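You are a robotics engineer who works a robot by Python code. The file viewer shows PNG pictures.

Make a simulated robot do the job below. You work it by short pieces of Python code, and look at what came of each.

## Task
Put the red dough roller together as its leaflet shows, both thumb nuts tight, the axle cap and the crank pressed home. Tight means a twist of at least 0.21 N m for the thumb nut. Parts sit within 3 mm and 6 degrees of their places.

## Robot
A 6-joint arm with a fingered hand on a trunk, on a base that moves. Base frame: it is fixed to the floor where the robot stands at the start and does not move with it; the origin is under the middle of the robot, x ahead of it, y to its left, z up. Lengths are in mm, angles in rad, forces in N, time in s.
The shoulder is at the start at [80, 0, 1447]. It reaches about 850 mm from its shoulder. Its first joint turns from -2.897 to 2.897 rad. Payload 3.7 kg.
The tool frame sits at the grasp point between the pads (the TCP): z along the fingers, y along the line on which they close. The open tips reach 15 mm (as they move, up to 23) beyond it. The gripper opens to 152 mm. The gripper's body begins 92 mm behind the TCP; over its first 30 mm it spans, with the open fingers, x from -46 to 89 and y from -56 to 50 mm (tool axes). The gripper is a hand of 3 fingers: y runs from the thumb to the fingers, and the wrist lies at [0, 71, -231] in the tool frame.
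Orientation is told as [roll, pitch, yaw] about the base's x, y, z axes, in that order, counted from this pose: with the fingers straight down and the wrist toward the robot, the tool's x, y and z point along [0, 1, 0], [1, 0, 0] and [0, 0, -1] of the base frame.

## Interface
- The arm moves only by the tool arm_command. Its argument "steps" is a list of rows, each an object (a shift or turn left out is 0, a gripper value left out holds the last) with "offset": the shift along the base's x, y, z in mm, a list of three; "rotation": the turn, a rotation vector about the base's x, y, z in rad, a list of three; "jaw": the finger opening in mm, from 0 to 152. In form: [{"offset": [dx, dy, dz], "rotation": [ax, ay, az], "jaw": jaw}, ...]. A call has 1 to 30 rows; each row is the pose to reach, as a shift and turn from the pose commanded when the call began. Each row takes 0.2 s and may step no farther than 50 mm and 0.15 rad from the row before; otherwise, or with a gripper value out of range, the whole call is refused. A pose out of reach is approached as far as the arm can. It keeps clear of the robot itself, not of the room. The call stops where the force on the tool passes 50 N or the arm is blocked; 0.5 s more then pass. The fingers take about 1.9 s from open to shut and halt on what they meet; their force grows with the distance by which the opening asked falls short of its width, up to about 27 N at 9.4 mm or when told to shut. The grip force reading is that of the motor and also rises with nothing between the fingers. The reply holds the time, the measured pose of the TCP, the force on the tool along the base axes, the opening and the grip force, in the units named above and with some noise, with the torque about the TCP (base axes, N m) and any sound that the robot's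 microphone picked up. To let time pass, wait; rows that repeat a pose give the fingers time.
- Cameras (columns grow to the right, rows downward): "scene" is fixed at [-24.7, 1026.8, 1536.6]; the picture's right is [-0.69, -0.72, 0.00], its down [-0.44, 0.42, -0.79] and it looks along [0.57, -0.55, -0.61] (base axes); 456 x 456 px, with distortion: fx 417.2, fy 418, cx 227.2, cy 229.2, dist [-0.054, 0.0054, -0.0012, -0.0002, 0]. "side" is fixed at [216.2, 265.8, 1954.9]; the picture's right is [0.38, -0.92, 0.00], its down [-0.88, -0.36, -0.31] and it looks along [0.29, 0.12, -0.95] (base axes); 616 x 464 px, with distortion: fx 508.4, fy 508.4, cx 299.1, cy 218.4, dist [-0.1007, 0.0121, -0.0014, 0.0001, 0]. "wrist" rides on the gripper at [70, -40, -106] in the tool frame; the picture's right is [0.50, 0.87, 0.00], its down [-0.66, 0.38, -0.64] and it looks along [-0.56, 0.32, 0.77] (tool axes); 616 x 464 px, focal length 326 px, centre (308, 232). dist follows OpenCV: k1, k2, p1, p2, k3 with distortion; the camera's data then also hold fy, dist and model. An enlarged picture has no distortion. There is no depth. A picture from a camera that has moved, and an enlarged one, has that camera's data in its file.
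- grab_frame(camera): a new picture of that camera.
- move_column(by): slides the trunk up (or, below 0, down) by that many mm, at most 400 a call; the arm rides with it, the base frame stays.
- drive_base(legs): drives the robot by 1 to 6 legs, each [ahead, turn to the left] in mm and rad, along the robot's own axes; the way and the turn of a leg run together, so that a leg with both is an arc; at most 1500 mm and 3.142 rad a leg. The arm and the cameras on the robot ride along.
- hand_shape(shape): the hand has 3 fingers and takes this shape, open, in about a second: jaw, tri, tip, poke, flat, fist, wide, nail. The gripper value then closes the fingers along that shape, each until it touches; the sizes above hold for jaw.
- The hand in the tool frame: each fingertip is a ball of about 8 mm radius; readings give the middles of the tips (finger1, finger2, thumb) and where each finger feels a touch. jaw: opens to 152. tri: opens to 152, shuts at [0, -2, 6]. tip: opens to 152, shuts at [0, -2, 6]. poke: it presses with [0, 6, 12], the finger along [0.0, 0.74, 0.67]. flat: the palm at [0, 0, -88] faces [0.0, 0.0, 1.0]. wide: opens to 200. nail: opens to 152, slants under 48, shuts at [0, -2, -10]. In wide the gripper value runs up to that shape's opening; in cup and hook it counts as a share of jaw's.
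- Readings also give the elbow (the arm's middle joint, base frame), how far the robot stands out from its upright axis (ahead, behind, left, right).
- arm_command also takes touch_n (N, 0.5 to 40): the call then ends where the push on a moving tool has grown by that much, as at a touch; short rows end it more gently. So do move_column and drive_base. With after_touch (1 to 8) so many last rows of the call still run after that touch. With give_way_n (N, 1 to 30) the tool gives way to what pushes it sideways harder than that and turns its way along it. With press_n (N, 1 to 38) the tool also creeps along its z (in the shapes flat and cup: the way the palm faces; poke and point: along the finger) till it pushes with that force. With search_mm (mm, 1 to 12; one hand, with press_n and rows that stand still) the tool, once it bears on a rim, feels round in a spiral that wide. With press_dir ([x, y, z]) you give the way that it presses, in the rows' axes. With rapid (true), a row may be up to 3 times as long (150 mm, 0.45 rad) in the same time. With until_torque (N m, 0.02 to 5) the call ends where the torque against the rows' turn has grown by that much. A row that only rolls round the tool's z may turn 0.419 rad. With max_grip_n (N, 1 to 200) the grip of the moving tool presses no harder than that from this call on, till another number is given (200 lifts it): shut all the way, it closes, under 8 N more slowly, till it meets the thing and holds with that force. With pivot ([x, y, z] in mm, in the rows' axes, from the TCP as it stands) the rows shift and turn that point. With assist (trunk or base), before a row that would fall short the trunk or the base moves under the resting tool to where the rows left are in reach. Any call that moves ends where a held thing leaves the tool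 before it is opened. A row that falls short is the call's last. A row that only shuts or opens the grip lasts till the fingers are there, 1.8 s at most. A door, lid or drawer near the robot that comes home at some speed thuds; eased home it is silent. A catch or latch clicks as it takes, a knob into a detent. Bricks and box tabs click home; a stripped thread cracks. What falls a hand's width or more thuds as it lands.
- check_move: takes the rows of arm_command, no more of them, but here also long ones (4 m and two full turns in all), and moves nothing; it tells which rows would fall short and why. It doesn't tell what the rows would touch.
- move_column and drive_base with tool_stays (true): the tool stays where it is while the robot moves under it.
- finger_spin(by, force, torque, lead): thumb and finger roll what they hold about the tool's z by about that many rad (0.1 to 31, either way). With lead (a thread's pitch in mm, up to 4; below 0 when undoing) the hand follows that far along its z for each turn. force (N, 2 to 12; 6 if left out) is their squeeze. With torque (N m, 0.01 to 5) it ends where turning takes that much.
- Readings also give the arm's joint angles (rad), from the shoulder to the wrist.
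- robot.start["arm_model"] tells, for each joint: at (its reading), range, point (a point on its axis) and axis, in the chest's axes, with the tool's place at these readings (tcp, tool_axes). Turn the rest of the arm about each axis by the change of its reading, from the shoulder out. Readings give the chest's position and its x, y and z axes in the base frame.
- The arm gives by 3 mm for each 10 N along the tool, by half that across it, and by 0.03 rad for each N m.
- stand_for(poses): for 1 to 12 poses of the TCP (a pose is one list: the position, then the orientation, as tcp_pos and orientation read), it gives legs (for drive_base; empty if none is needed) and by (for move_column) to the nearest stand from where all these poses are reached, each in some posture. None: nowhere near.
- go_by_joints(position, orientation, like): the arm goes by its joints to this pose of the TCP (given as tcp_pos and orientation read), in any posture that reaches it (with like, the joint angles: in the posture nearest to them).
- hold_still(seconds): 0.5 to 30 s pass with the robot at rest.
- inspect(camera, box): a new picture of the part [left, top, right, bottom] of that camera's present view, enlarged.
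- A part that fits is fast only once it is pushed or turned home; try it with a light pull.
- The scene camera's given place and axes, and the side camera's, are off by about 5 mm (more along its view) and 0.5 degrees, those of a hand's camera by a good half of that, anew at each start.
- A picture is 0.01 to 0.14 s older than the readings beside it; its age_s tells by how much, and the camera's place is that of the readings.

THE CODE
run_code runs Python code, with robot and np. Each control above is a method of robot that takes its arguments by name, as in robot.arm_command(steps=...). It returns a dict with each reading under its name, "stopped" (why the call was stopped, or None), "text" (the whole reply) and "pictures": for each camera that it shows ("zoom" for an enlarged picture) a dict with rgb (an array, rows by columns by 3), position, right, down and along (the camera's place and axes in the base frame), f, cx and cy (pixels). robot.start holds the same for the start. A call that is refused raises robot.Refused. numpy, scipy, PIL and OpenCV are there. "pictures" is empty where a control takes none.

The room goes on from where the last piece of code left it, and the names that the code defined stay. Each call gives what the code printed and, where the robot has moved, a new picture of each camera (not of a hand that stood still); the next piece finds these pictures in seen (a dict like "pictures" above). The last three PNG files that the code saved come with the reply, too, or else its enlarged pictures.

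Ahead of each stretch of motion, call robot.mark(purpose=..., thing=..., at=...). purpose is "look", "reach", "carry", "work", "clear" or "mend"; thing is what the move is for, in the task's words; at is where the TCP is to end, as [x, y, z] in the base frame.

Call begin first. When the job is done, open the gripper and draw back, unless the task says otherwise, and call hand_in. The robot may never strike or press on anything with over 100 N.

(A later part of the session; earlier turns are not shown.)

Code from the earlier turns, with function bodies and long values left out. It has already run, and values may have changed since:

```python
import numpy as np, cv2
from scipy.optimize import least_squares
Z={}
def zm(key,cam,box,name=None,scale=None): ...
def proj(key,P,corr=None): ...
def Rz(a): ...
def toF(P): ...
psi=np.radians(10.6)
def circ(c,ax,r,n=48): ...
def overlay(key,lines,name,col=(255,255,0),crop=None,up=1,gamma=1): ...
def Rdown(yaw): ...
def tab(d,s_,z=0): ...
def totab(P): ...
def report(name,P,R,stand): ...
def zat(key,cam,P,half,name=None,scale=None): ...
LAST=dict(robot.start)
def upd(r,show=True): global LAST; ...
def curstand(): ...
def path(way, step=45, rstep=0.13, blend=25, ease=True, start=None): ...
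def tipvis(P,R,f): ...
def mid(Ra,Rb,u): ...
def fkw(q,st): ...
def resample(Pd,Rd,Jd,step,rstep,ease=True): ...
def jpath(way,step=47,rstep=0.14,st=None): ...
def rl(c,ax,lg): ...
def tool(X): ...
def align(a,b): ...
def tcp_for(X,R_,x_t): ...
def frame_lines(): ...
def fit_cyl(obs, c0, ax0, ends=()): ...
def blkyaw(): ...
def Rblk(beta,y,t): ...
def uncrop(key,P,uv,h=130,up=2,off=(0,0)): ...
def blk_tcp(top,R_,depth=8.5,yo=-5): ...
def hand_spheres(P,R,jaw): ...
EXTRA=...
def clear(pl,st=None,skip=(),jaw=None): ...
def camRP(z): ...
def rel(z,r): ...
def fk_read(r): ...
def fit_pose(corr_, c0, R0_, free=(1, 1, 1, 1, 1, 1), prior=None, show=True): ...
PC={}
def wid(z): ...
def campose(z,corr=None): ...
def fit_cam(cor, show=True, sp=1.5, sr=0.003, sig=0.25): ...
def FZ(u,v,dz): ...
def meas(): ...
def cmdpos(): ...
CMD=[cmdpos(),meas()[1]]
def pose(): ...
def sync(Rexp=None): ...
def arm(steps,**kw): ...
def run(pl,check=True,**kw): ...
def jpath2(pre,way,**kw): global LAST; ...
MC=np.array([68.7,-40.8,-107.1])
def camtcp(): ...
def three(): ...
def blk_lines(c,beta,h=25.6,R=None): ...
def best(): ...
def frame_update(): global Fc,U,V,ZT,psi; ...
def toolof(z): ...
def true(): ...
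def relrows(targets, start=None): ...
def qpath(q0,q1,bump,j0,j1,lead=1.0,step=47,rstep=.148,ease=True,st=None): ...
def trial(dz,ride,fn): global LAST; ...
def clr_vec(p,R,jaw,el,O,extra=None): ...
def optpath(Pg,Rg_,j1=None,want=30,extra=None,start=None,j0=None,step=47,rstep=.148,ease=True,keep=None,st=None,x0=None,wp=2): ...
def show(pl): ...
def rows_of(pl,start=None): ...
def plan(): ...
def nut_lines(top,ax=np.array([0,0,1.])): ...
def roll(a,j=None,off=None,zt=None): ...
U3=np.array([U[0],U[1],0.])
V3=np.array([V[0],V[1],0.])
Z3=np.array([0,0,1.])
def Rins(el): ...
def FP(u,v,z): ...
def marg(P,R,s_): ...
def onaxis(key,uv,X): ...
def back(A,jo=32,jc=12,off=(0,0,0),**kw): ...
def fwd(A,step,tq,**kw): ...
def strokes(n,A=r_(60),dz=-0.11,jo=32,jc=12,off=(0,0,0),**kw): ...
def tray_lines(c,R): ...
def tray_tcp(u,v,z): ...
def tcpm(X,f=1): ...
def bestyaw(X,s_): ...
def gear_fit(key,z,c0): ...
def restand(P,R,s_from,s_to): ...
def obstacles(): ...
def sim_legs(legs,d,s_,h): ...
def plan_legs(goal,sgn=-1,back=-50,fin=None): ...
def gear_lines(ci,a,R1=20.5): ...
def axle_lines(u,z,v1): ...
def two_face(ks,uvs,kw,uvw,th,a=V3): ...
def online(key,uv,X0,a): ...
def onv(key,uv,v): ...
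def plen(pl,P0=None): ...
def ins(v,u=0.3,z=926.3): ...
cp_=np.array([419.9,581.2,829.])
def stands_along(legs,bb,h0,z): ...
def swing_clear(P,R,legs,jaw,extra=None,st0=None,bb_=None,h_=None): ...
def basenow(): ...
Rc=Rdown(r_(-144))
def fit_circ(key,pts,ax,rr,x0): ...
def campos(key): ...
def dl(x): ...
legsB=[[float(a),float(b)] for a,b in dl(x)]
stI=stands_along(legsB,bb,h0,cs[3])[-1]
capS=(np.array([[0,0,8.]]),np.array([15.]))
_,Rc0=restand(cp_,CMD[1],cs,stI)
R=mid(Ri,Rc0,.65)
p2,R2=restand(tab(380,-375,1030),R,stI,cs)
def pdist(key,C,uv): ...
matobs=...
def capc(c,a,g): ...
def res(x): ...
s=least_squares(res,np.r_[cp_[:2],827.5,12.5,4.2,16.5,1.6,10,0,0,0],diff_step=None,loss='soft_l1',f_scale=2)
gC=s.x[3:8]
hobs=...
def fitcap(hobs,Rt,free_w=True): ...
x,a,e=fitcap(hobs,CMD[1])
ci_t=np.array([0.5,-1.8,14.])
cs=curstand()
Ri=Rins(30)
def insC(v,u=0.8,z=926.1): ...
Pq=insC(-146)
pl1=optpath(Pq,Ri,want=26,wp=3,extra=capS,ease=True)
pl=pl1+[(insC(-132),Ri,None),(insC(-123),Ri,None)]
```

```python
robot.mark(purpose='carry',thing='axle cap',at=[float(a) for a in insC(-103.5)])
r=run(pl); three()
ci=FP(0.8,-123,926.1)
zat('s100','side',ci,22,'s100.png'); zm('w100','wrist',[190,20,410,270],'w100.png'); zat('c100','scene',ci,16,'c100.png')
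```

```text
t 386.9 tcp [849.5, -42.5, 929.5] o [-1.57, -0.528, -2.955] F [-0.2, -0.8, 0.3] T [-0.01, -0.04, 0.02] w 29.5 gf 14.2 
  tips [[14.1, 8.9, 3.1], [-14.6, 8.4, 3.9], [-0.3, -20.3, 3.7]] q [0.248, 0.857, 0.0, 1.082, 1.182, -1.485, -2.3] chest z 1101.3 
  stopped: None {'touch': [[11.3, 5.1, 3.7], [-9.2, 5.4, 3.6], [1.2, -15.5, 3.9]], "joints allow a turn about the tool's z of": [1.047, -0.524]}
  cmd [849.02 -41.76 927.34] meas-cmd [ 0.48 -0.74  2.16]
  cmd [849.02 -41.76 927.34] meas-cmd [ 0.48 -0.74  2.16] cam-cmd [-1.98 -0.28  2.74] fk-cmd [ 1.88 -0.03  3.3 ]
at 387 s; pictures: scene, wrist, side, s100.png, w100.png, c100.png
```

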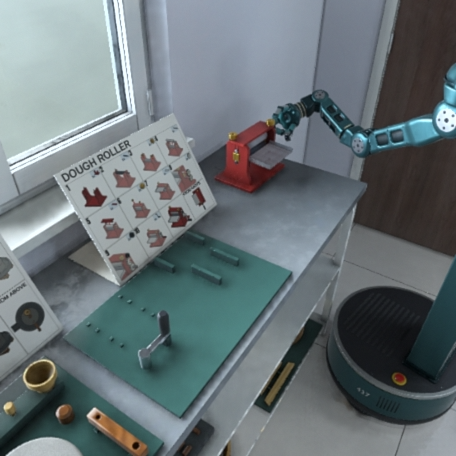

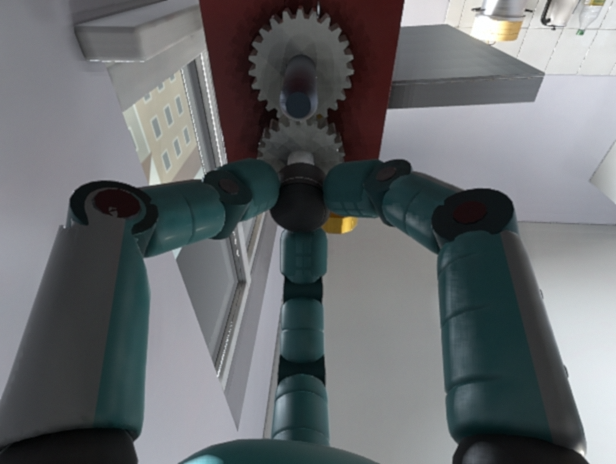

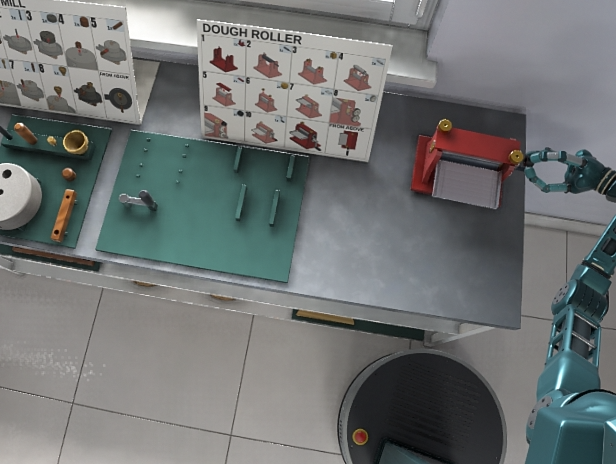

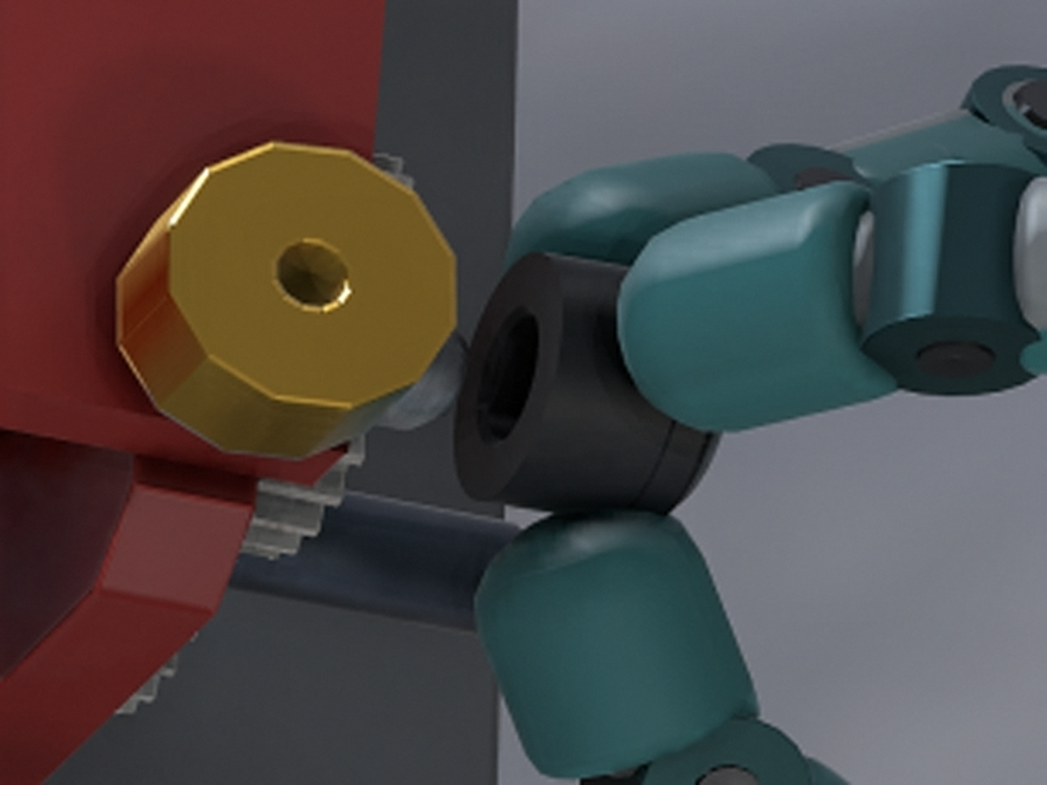

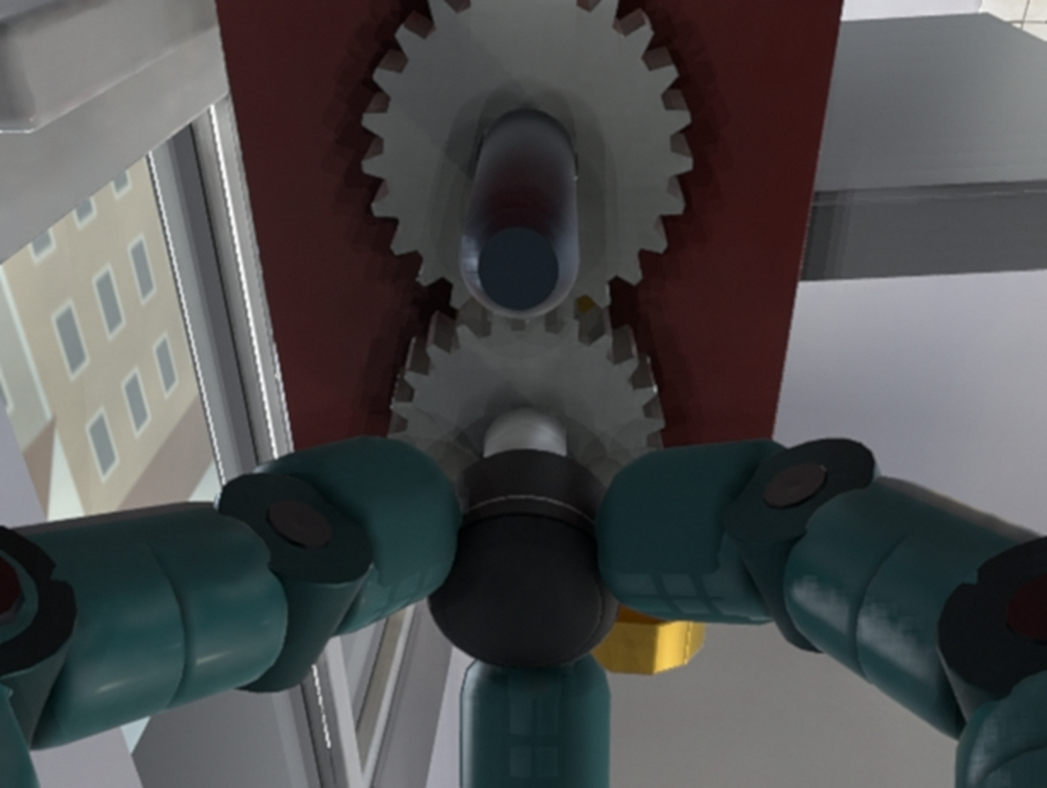

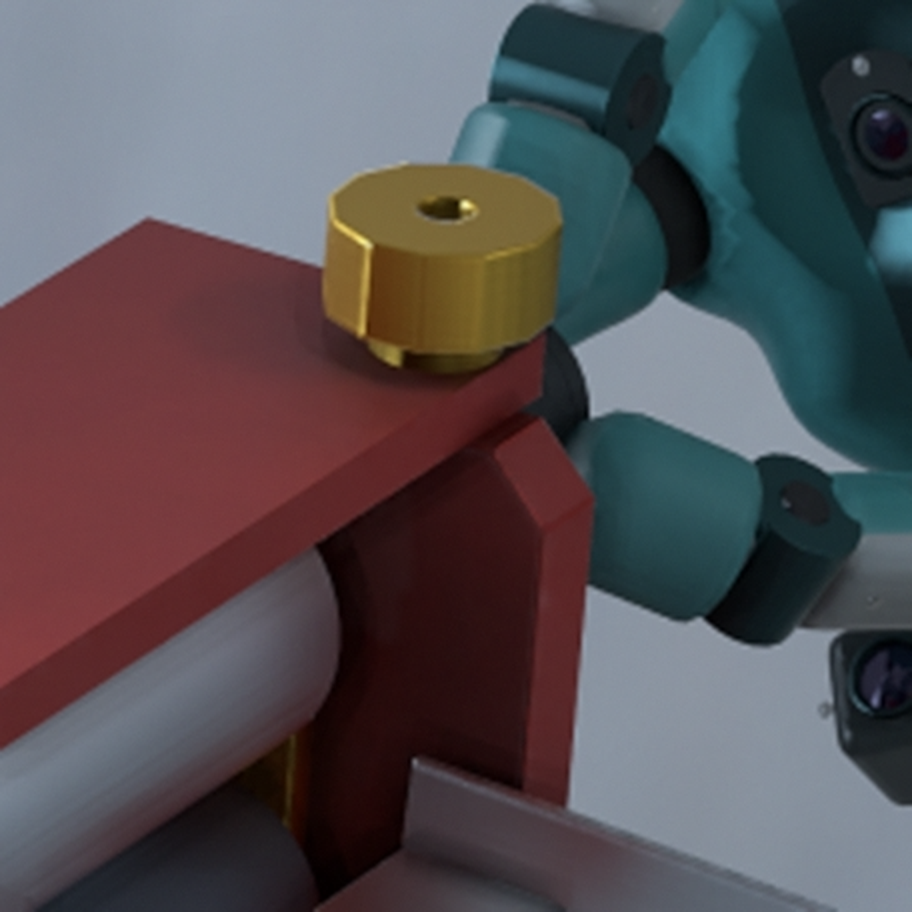

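```python
print([np.round(onv('w95',p,-103.3),1) for p in [(328,226),(659,245),(385,508),(650,520),(515,646)]])
def fit_wrist(key,pts,circs,sp=1.5,sr=.003):
    w=wid(Z[key])
    def res(x):
        PC[w]=x; r=[]
        for uv,X in pts: r+=list(proj(key,np.array(X))-uv)
        for C,uvs in circs: r+=[pdist(key,C,uv) for uv in uvs]
        return np.r_[np.array(r)/2,x[:3]/sp,x[3:]/sr]
    s=least_squares(res,np.zeros(6),x_scale=[1,1,1,.002,.002,.002],loss='soft_l1',f_scale=2); PC[w]=s.x; print('corr',s.x[:3],s.x[3:]*1000,'res',np.round(s.fun[:-6]*2,1))
gLo=circ(FP(0.7,-103.3,887.0),V3,20.8,96); gUp=circ(FP(1.3,-103.3,925.8),V3,20.8,96)
fit_wrist('w100',[((518,269),FP(0.7,-139.3,887.15))],[(gLo,[(362,122),(362,167),(692,120),(692,165),(372,213),(684,210),(374,78),(681,76)]),(gUp,[(391,408),(404,372),(650,384)]),(circ(FP(1.3,-103.3,926.05),V3,6,96),[(525,406)])])
obs={'w100':{'bot':[(525,449),(480,462),(570,460)],'line':[(525,497),(480,505),(575,509)],'rim':[(525,514),(430,598),(617,603),(455,645),(595,645)]},
     's100':{'bot':[(533,253),(454,440),(480,500),(562,305),(530,435),(480,320)],'line':[(672,425),(638,508)],'rim':[(710,435),(675,505)]},
     'c100':{'rim':[(588,410),(572,352)]}}
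a=Ri@np.array([-.008,.02,1]); a/=np.linalg.norm(a)
for keys in (['w100','s100','c100'],['w100','s100'],['s100','c100']):
    def res(x):
        Cs=capc(x,a,gC); return [pdist(k,Cs[n],uv) for k in keys for n,pts in obs[k].items() for uv in pts]
    s=least_squares(res,FP(.8,-139,928),loss='soft_l1',f_scale=2); print(keys,toF(s.x+a*16),np.abs(s.fun).mean())
    if len(keys)==3: cfit=s.x
print('meas',toF(meas()[0]+Ri@ci_t),'wrist',toF(campos('w100')+PC[wid(Z['w100'])][:3]+Ri@ci_t))
for k in obs: overlay(k,list(capc(cfit,a,gC).values())+[circ(cfit+a*16,a,6.5),circ(FP(0.8,-115.3,926.1),V3,4),circ(FP(0.8,-113,926.1),V3,6),gLo,gUp],'o_%s.png'%k,gamma=.7)
```

```text
[array([  20.9, -103.3,  881.6]), array([ -20.2, -103.3,  886.2]), array([  20.1, -103.3,  920.4]), array([ -19.2, -103.3,  924.6]), array([   2.9, -103.3,  946.4])]
corr [-0.24  1.88  0.78] [2.21 0.71 0.01] res [ 0.2 -1.9  1.   0.7  1.2 -0.8  1.4 -0.1 -0.1  2.7 -1.7 -0.4 -1.4  3.9]
['w100', 's100', 'c100'] [   0.33 -119.35  930.45] 3.5811782034205573
['w100', 's100'] [   0.14 -119.37  930.44] 3.5254871678782345
['s100', 'c100'] [   0.32 -119.97  927.98] 2.546876543167905
meas [   1.23 -123.5   928.17] wrist [  -0.99 -120.69  929.53]
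at 387 s; pictures: o_w100.png, o_s100.png, o_c100.png
```

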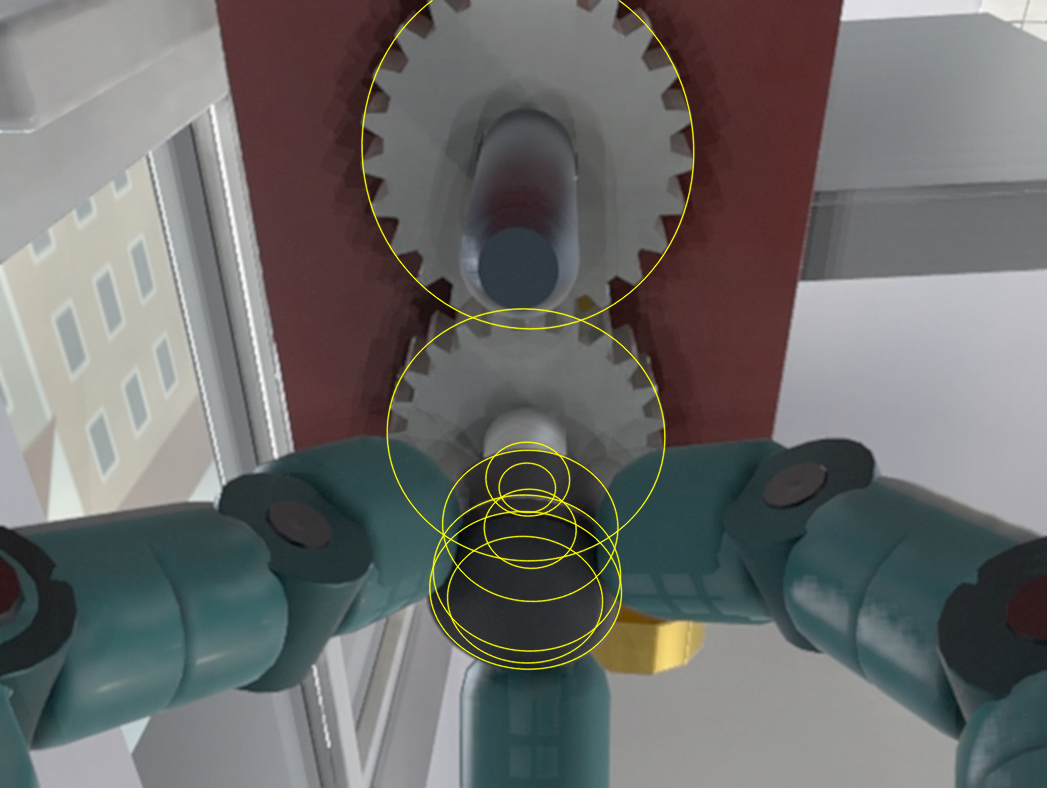

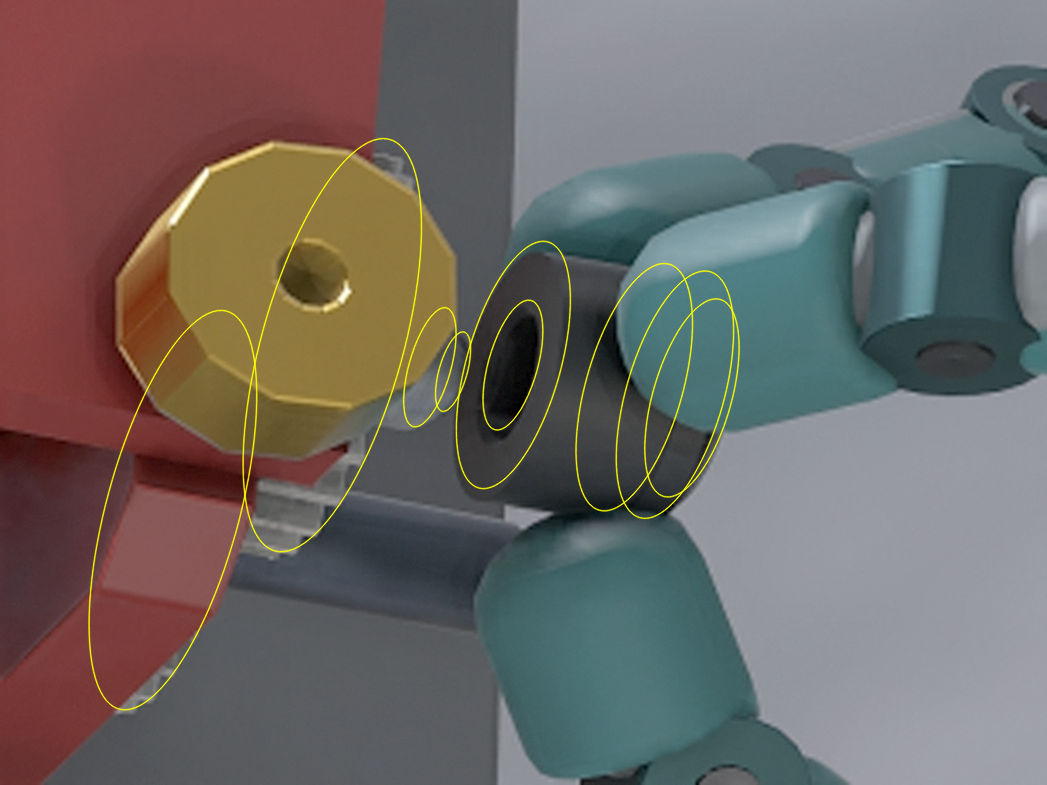

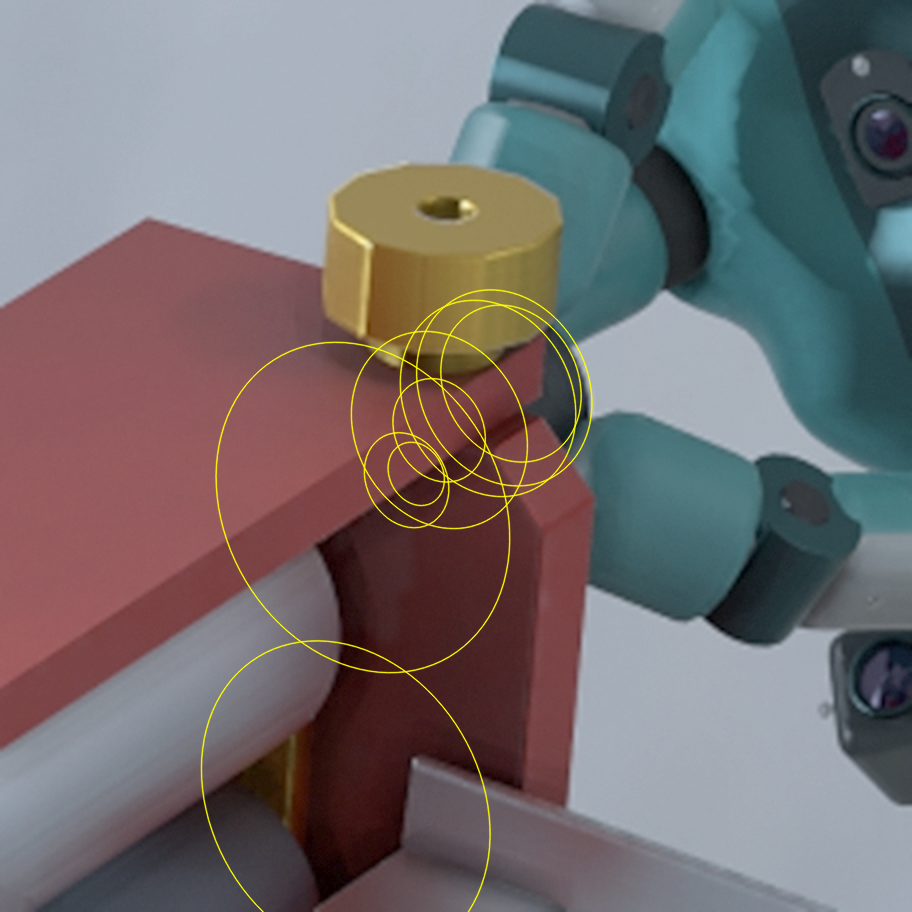

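```python
off=U3*.5+V3*2.5-Z3*2.8
r=arm([{'offset':list(map(float,off))}]); three()
ci=FP(0.8,-123,926.1)
zat('s101','side',ci,22,'s101.png'); zm('w101','wrist',[190,20,410,270],'w101.png'); zat('c101','scene',ci,16,'c101.png')
print('meas',toF(meas()[0]+Ri@ci_t))
```

```text
t 387.6 tcp [852.6, -39.8, 926.9] o [-1.572, -0.528, -2.955] F [-0.4, 0.0, 0.3] T [0.01, 0.0, 0.0] w 29.7 gf 14.1 
  tips [[14.1, 8.9, 3.1], [-14.6, 8.4, 3.9], [-0.3, -20.3, 3.7]] q [0.243, 0.855, 0.0, 1.072, 1.18, -1.478, -2.309] chest z 1101.3 
  stopped: None {'touch': [[10.6, 4.7, 4.0], [-9.7, 5.6, 3.8], [0.7, -15.1, 3.8]], "joints allow a turn about the tool's z of": [1.047, -0.524]}
  cmd [849.01 -39.29 924.54] meas-cmd [ 3.59 -0.51  2.36]
  cmd [849.01 -39.29 924.54] meas-cmd [ 3.59 -0.51  2.36] cam-cmd [-1.46  0.75  2.08] fk-cmd [2.44 0.12 2.12]
meas [   4.78 -121.43  925.57]
at 388 s; pictures: scene, wrist, side, s101.png, w101.png, c101.png
```

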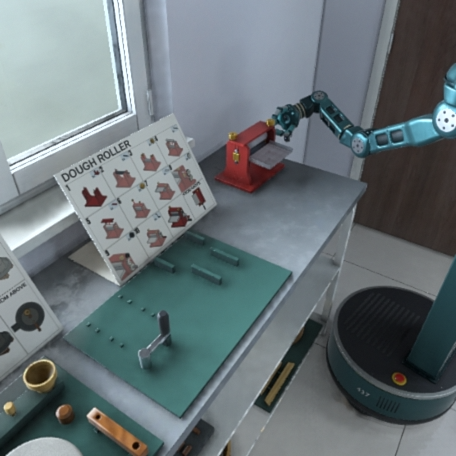

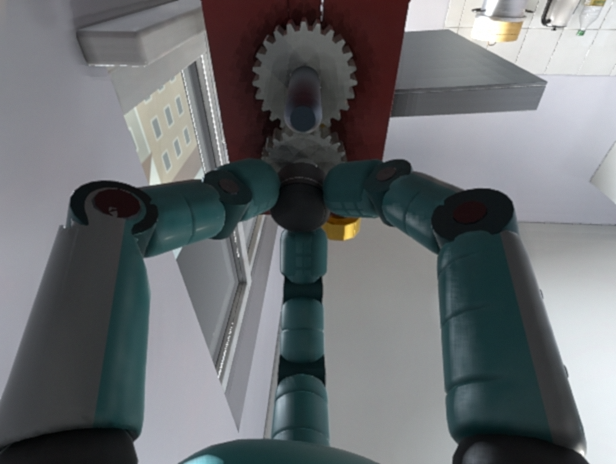

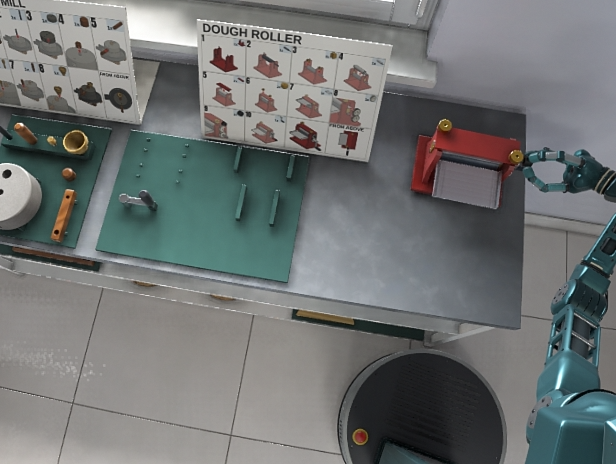

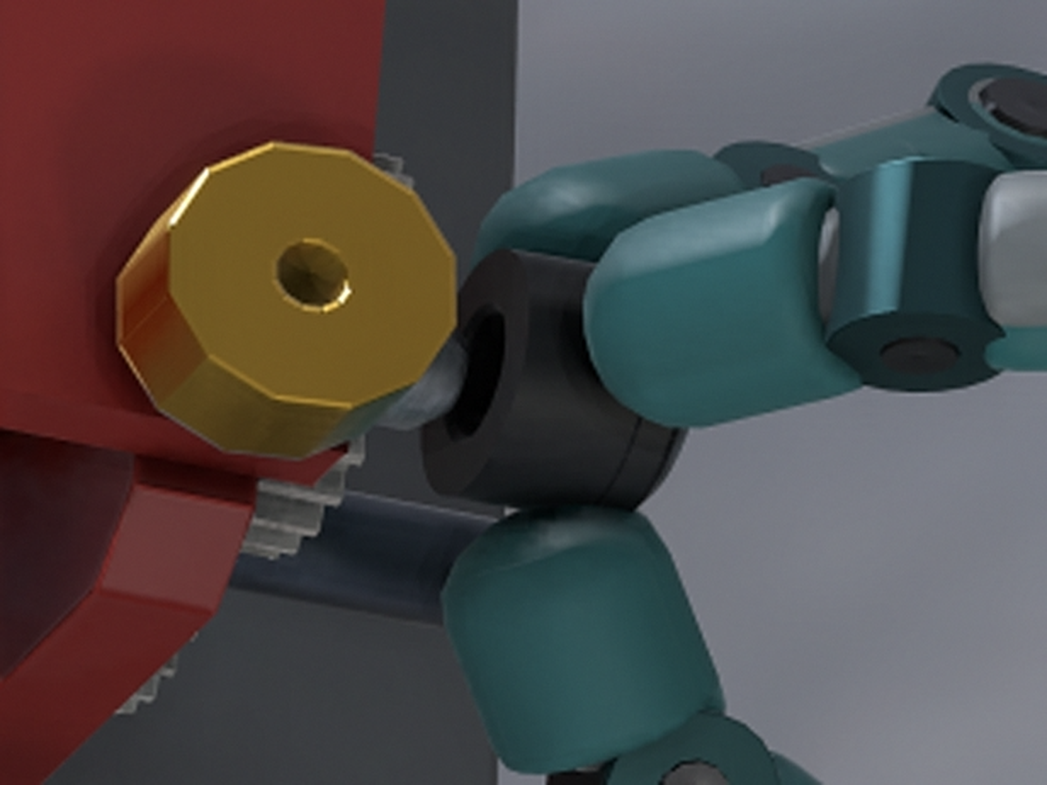

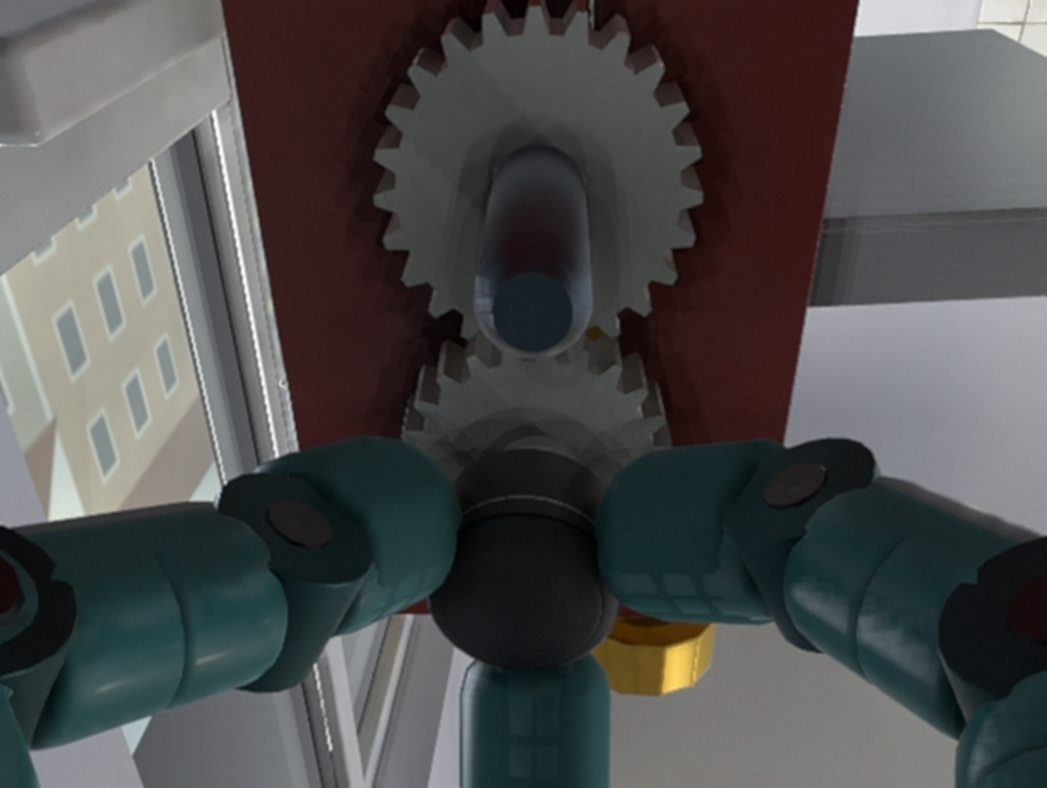

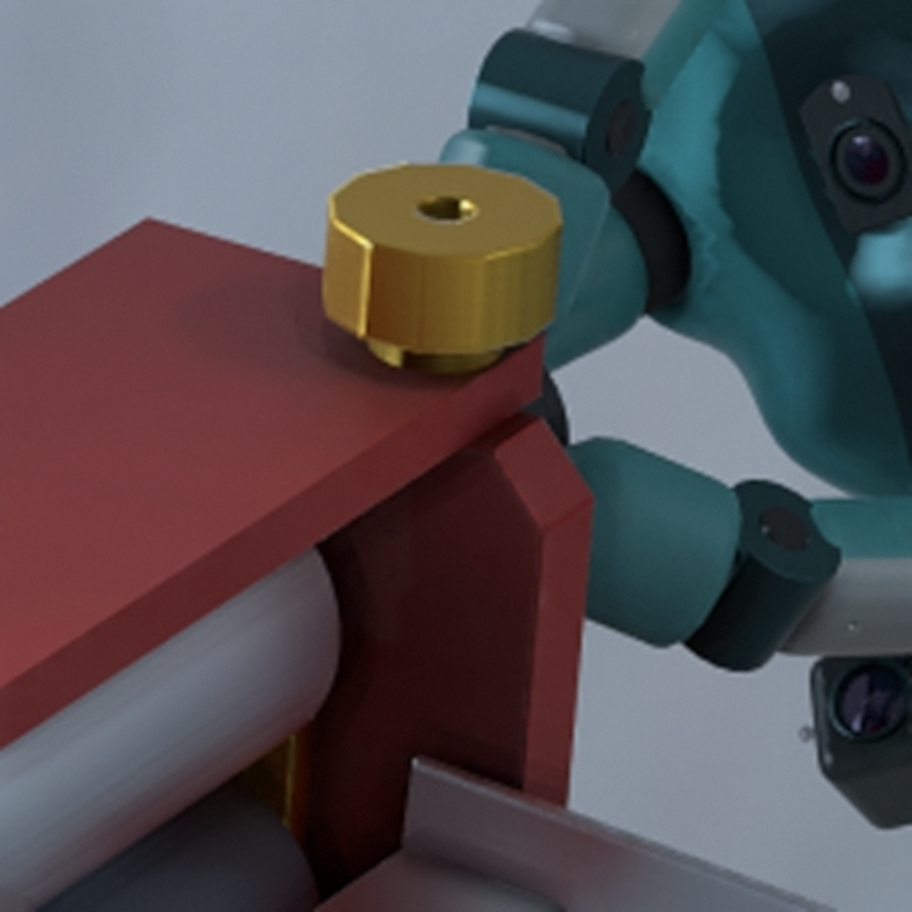

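```python
robot.mark(purpose='work',thing='axle cap',at=[float(a) for a in CMD[0]+V3*15-U3*.9])
P00=CMD[0].copy()
rows=[{'offset':list(map(float,V3*d-U3*.9))} for d in (1.5,3.5,6,9,12,15)]
r=arm(rows,touch_n=8); print('moved',(CMD[0]-P00)@Rz(psi),'F',np.array(r['contact_force'])@Rz(psi)); print(r['text'][-300:])
zat('s102','side',ci,22,'s102.png'); zm('w102','wrist',[190,20,410,270],'w102.png')
```

```text
t 389.3 tcp [846.8, -25.8, 925.9] o [-1.57, -0.528, -2.957] F [0.8, -2.1, 1.6] T [-0.03, 0.0, -0.07] w 29.2 gf 13.5 
  tips [[14.1, 8.9, 3.1], [-14.6, 8.4, 3.9], [-0.3, -20.3, 3.7]] q [0.22, 0.824, 0.0, 1.133, 1.166, -1.466, -2.272] chest z 1101.3 
  stopped: None {'touch': [[11.9, 4.8, 2.5], [-9.7, 5.1, 4.0], [1.1, -15.5, 3.7]], "joints allow a turn about the tool's z of": [1.222, -0.524]}
  cmd [845.27 -24.69 924.54] meas-cmd [ 1.53 -1.11  1.36]
moved [-0.94 15.04  0.01] F [ 0.39 -2.21  1.6 ]
about the tool's z of: [1.222, -0.524]
trunk travel left (down, up): [-462.0, 378.0]
robot x, y, heading: [225.4, -169.6, 0.038]
stands out: [693.0, 268.0, 304.0, 304.0]
chest position: [227.9, -170.1, 1101.3]
chest axes: [[0.9993, 0.0362, -0.0002], [-0.0362, 0.9993, 0.0004], [0.0002, -0.0004, 1.0]]
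at 389 s; pictures: scene, wrist, side, s102.png, w102.png
```

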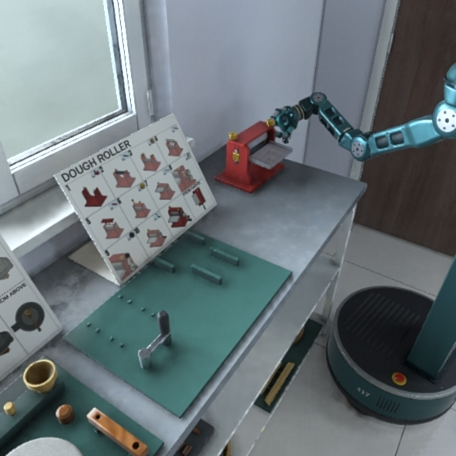

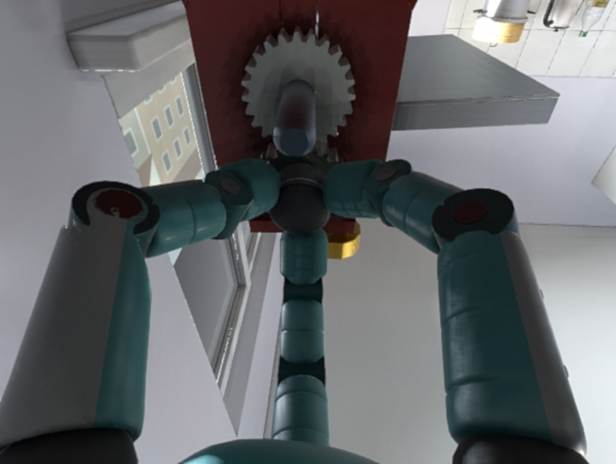

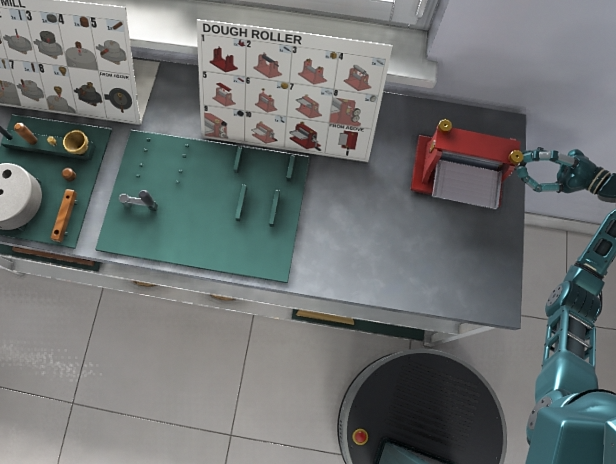

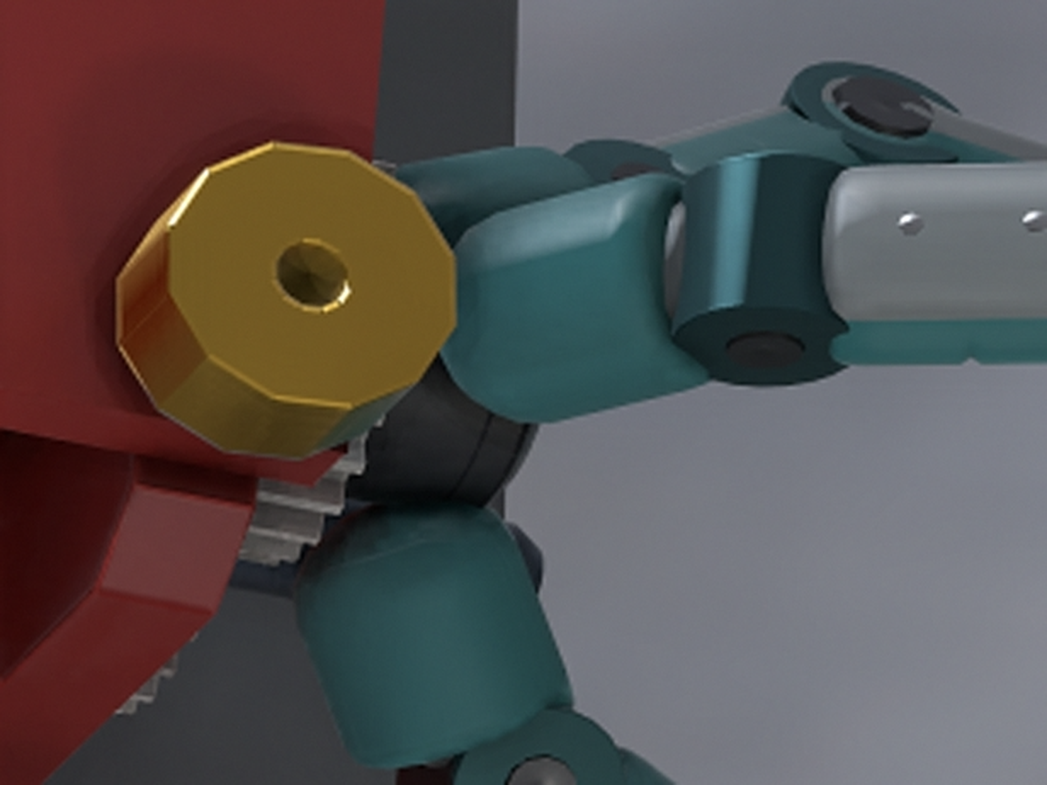

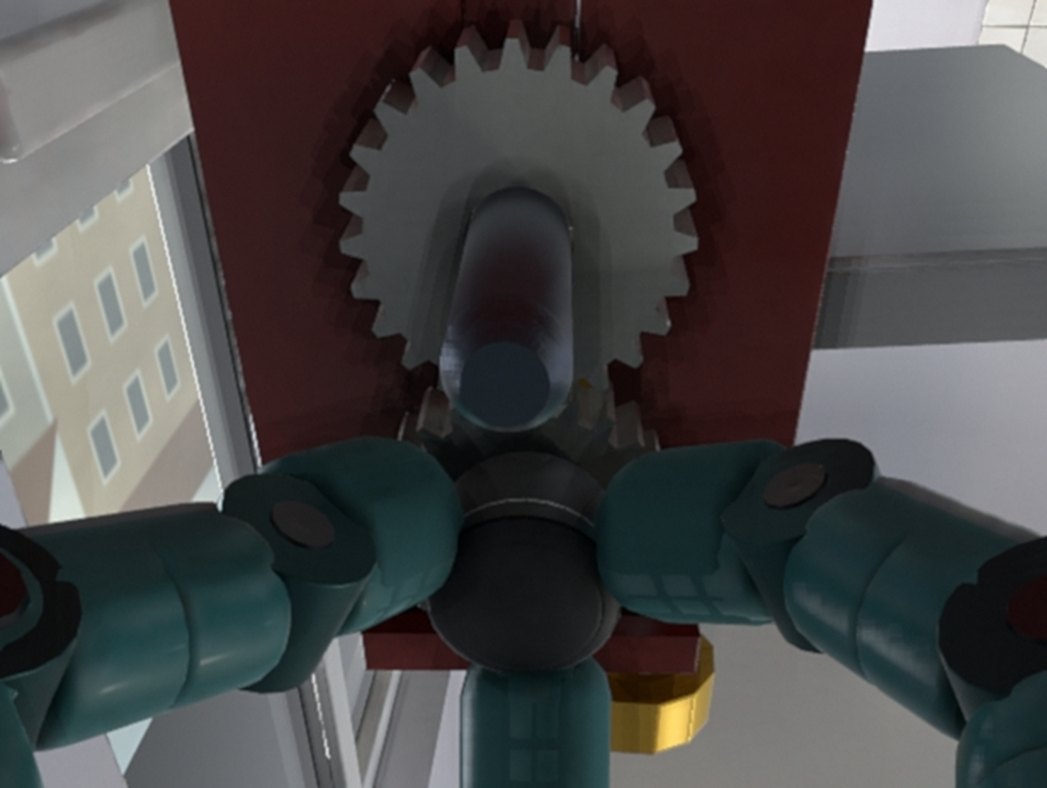

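```python
P00=CMD[0].copy(); m00=meas()[0]
robot.mark(purpose='work',thing='axle cap',at=[float(a) for a in CMD[0]+V3*3])
rows=[{'offset':list(map(float,V3*d))} for d in (1.5,3,4.5,6,7.5)]
r=arm(rows,touch_n=14); print('moved cmd',(CMD[0]-P00)@Rz(psi),'meas',(meas()[0]-m00)@Rz(psi),'F',np.array(r['contact_force'])@Rz(psi)); print(r['text'][-300:])
zat('s103','side',ci,22,'s103.png'); zm('w103','wrist',[190,20,410,270],'w103.png')
```

```text
t 390.8 tcp [846.4, -24.4, 926.9] o [-1.571, -0.527, -2.96] F [1.7, -11.5, 0.2] T [-0.03, 0.0, -0.04] w 30.0 gf 13.7 
  tips [[14.1, 8.9, 3.1], [-14.6, 8.4, 3.9], [0.4, -18.7, 3.9]] q [0.213, 0.819, 0.0, 1.145, 1.161, -1.463, -2.264] chest z 1100.7 
  stopped: None {'touch': [[11.1, 5.4, 2.2], [-9.0, 4.7, 4.4], [0.8, -15.4, 4.2]], "joints allow a turn about the tool's z of": [1.222, -0.698], 'heard': 'snap'}
  cmd [844.18 -17.25 924.61] meas-cmd [ 2.22 -7.15  2.29]
moved cmd [0.31 7.51 0.06] meas [-0.13  1.45  1.  ] F [ -0.48 -11.62   0.2 ]
ol's z of: [1.222, -0.698]
trunk travel left (down, up): [-462.0, 378.0]
robot x, y, heading: [225.4, -169.6, 0.037]
stands out: [693.0, 268.0, 304.0, 304.0]
chest position: [227.7, -172.4, 1100.7]
chest axes: [[0.9994, 0.0358, -0.0004], [-0.0358, 0.9994, 0.0021], [0.0004, -0.0021, 1.0]]
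heard: snap
at 391 s; pictures: scene, wrist, side, s103.png, w103.png
```

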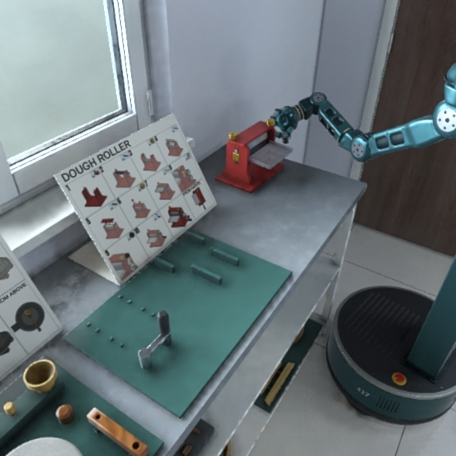

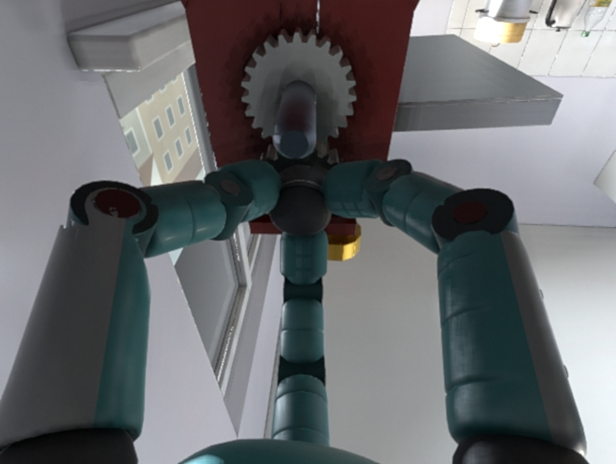

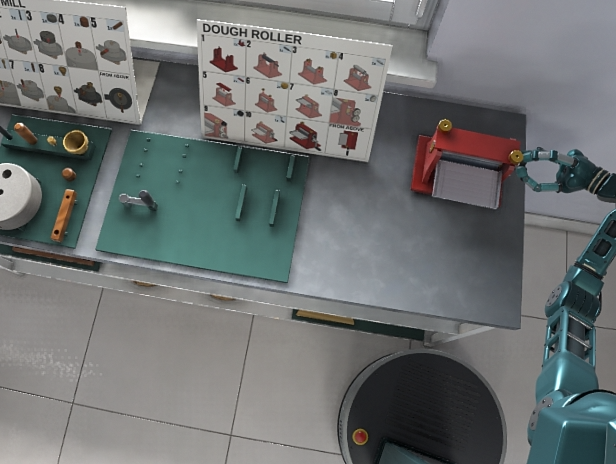

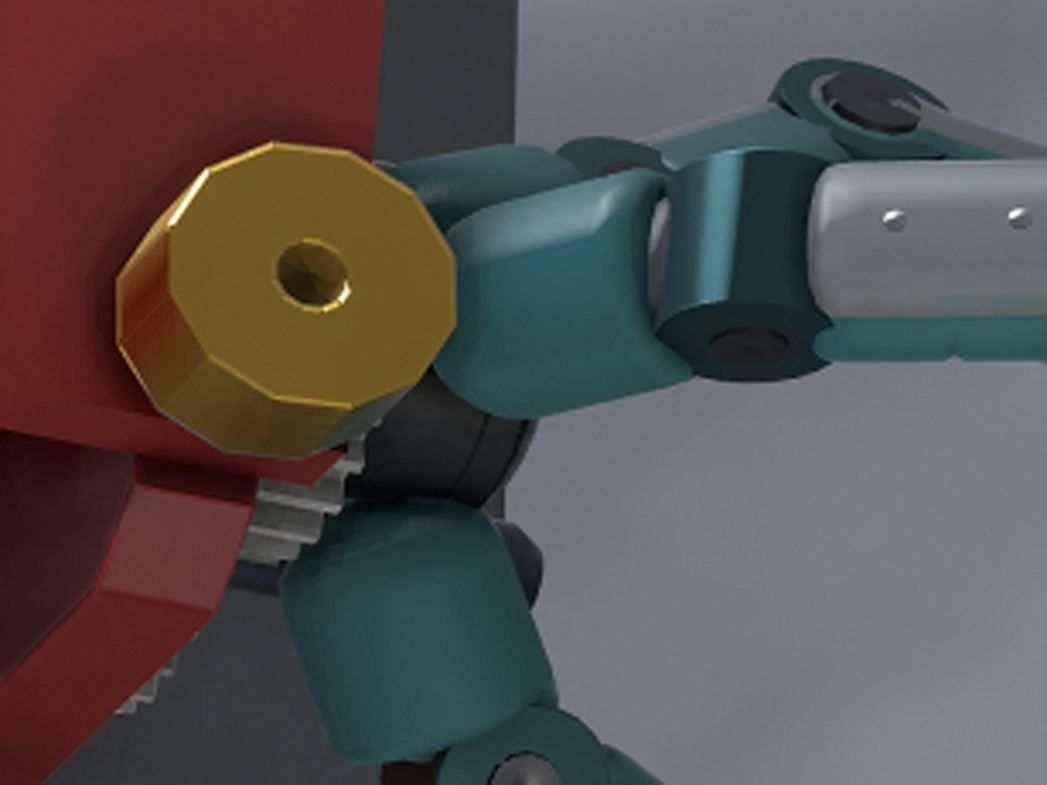

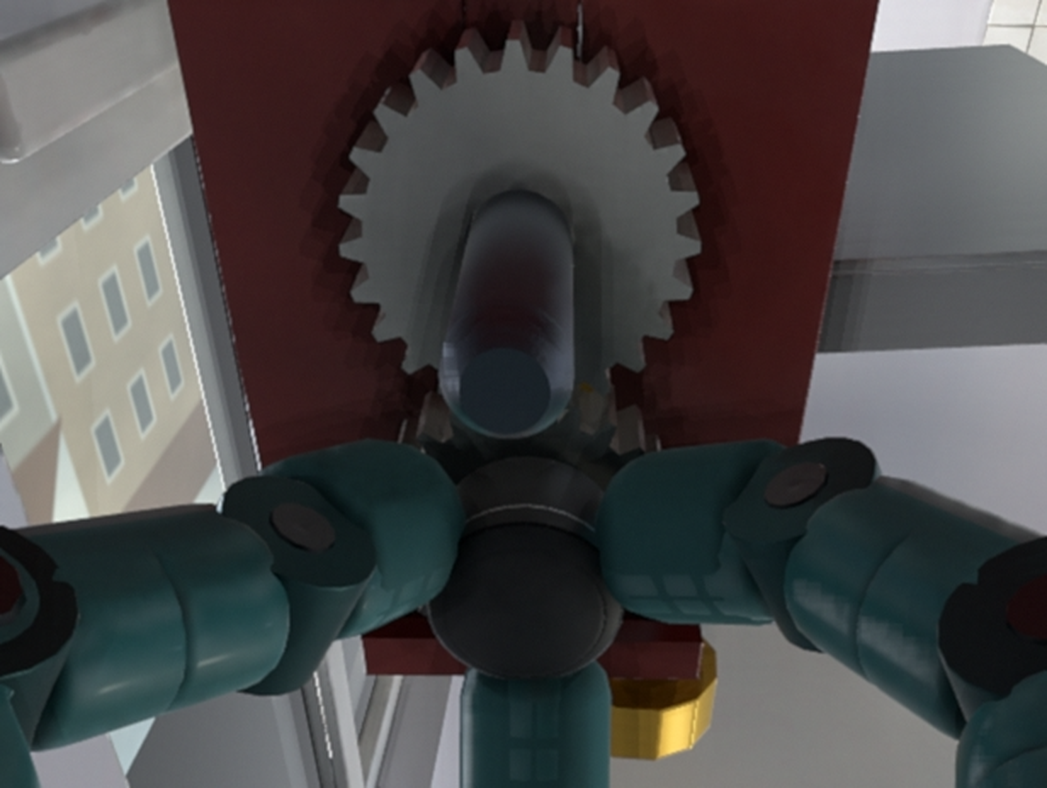

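```python
P00=CMD[0].copy(); m00=meas()[0]
rows=[{'offset':list(map(float,-V3*d))} for d in (5,8.5,8.5)]
r=arm(rows); print('moved cmd',(CMD[0]-P00)@Rz(psi),'meas',(meas()[0]-m00)@Rz(psi),'F',np.array(r['contact_force'])@Rz(psi))
zat('s104','side',ci,22,'s104.png')
```

```text
t 391.9 tcp [846.9, -26.5, 925.8] o [-1.571, -0.526, -2.957] F [2.6, -2.3, -0.7] T [-0.05, 0.01, -0.01] w 29.8 gf 14.4 
  tips [[14.1, 8.9, 3.1], [-14.6, 8.4, 3.9], [0.6, -20.4, 3.6]] q [0.22, 0.826, 0.0, 1.131, 1.166, -1.468, -2.272] chest z 1101.2 
  stopped: None {'touch': [[10.6, 5.3, 3.2], [-9.3, 5.1, 4.0], [0.7, -14.8, 4.2]], "joints allow a turn about the tool's z of": [1.047, -0.524]}
  cmd [845.59 -25.63 924.81] meas-cmd [ 1.31 -0.87  0.99]
moved cmd [-0.18 -8.5   0.21] meas [ 0.1  -2.16 -1.1 ] F [ 2.12 -2.75 -0.7 ]
at 392 s; pictures: scene, wrist, side, s104.png
```

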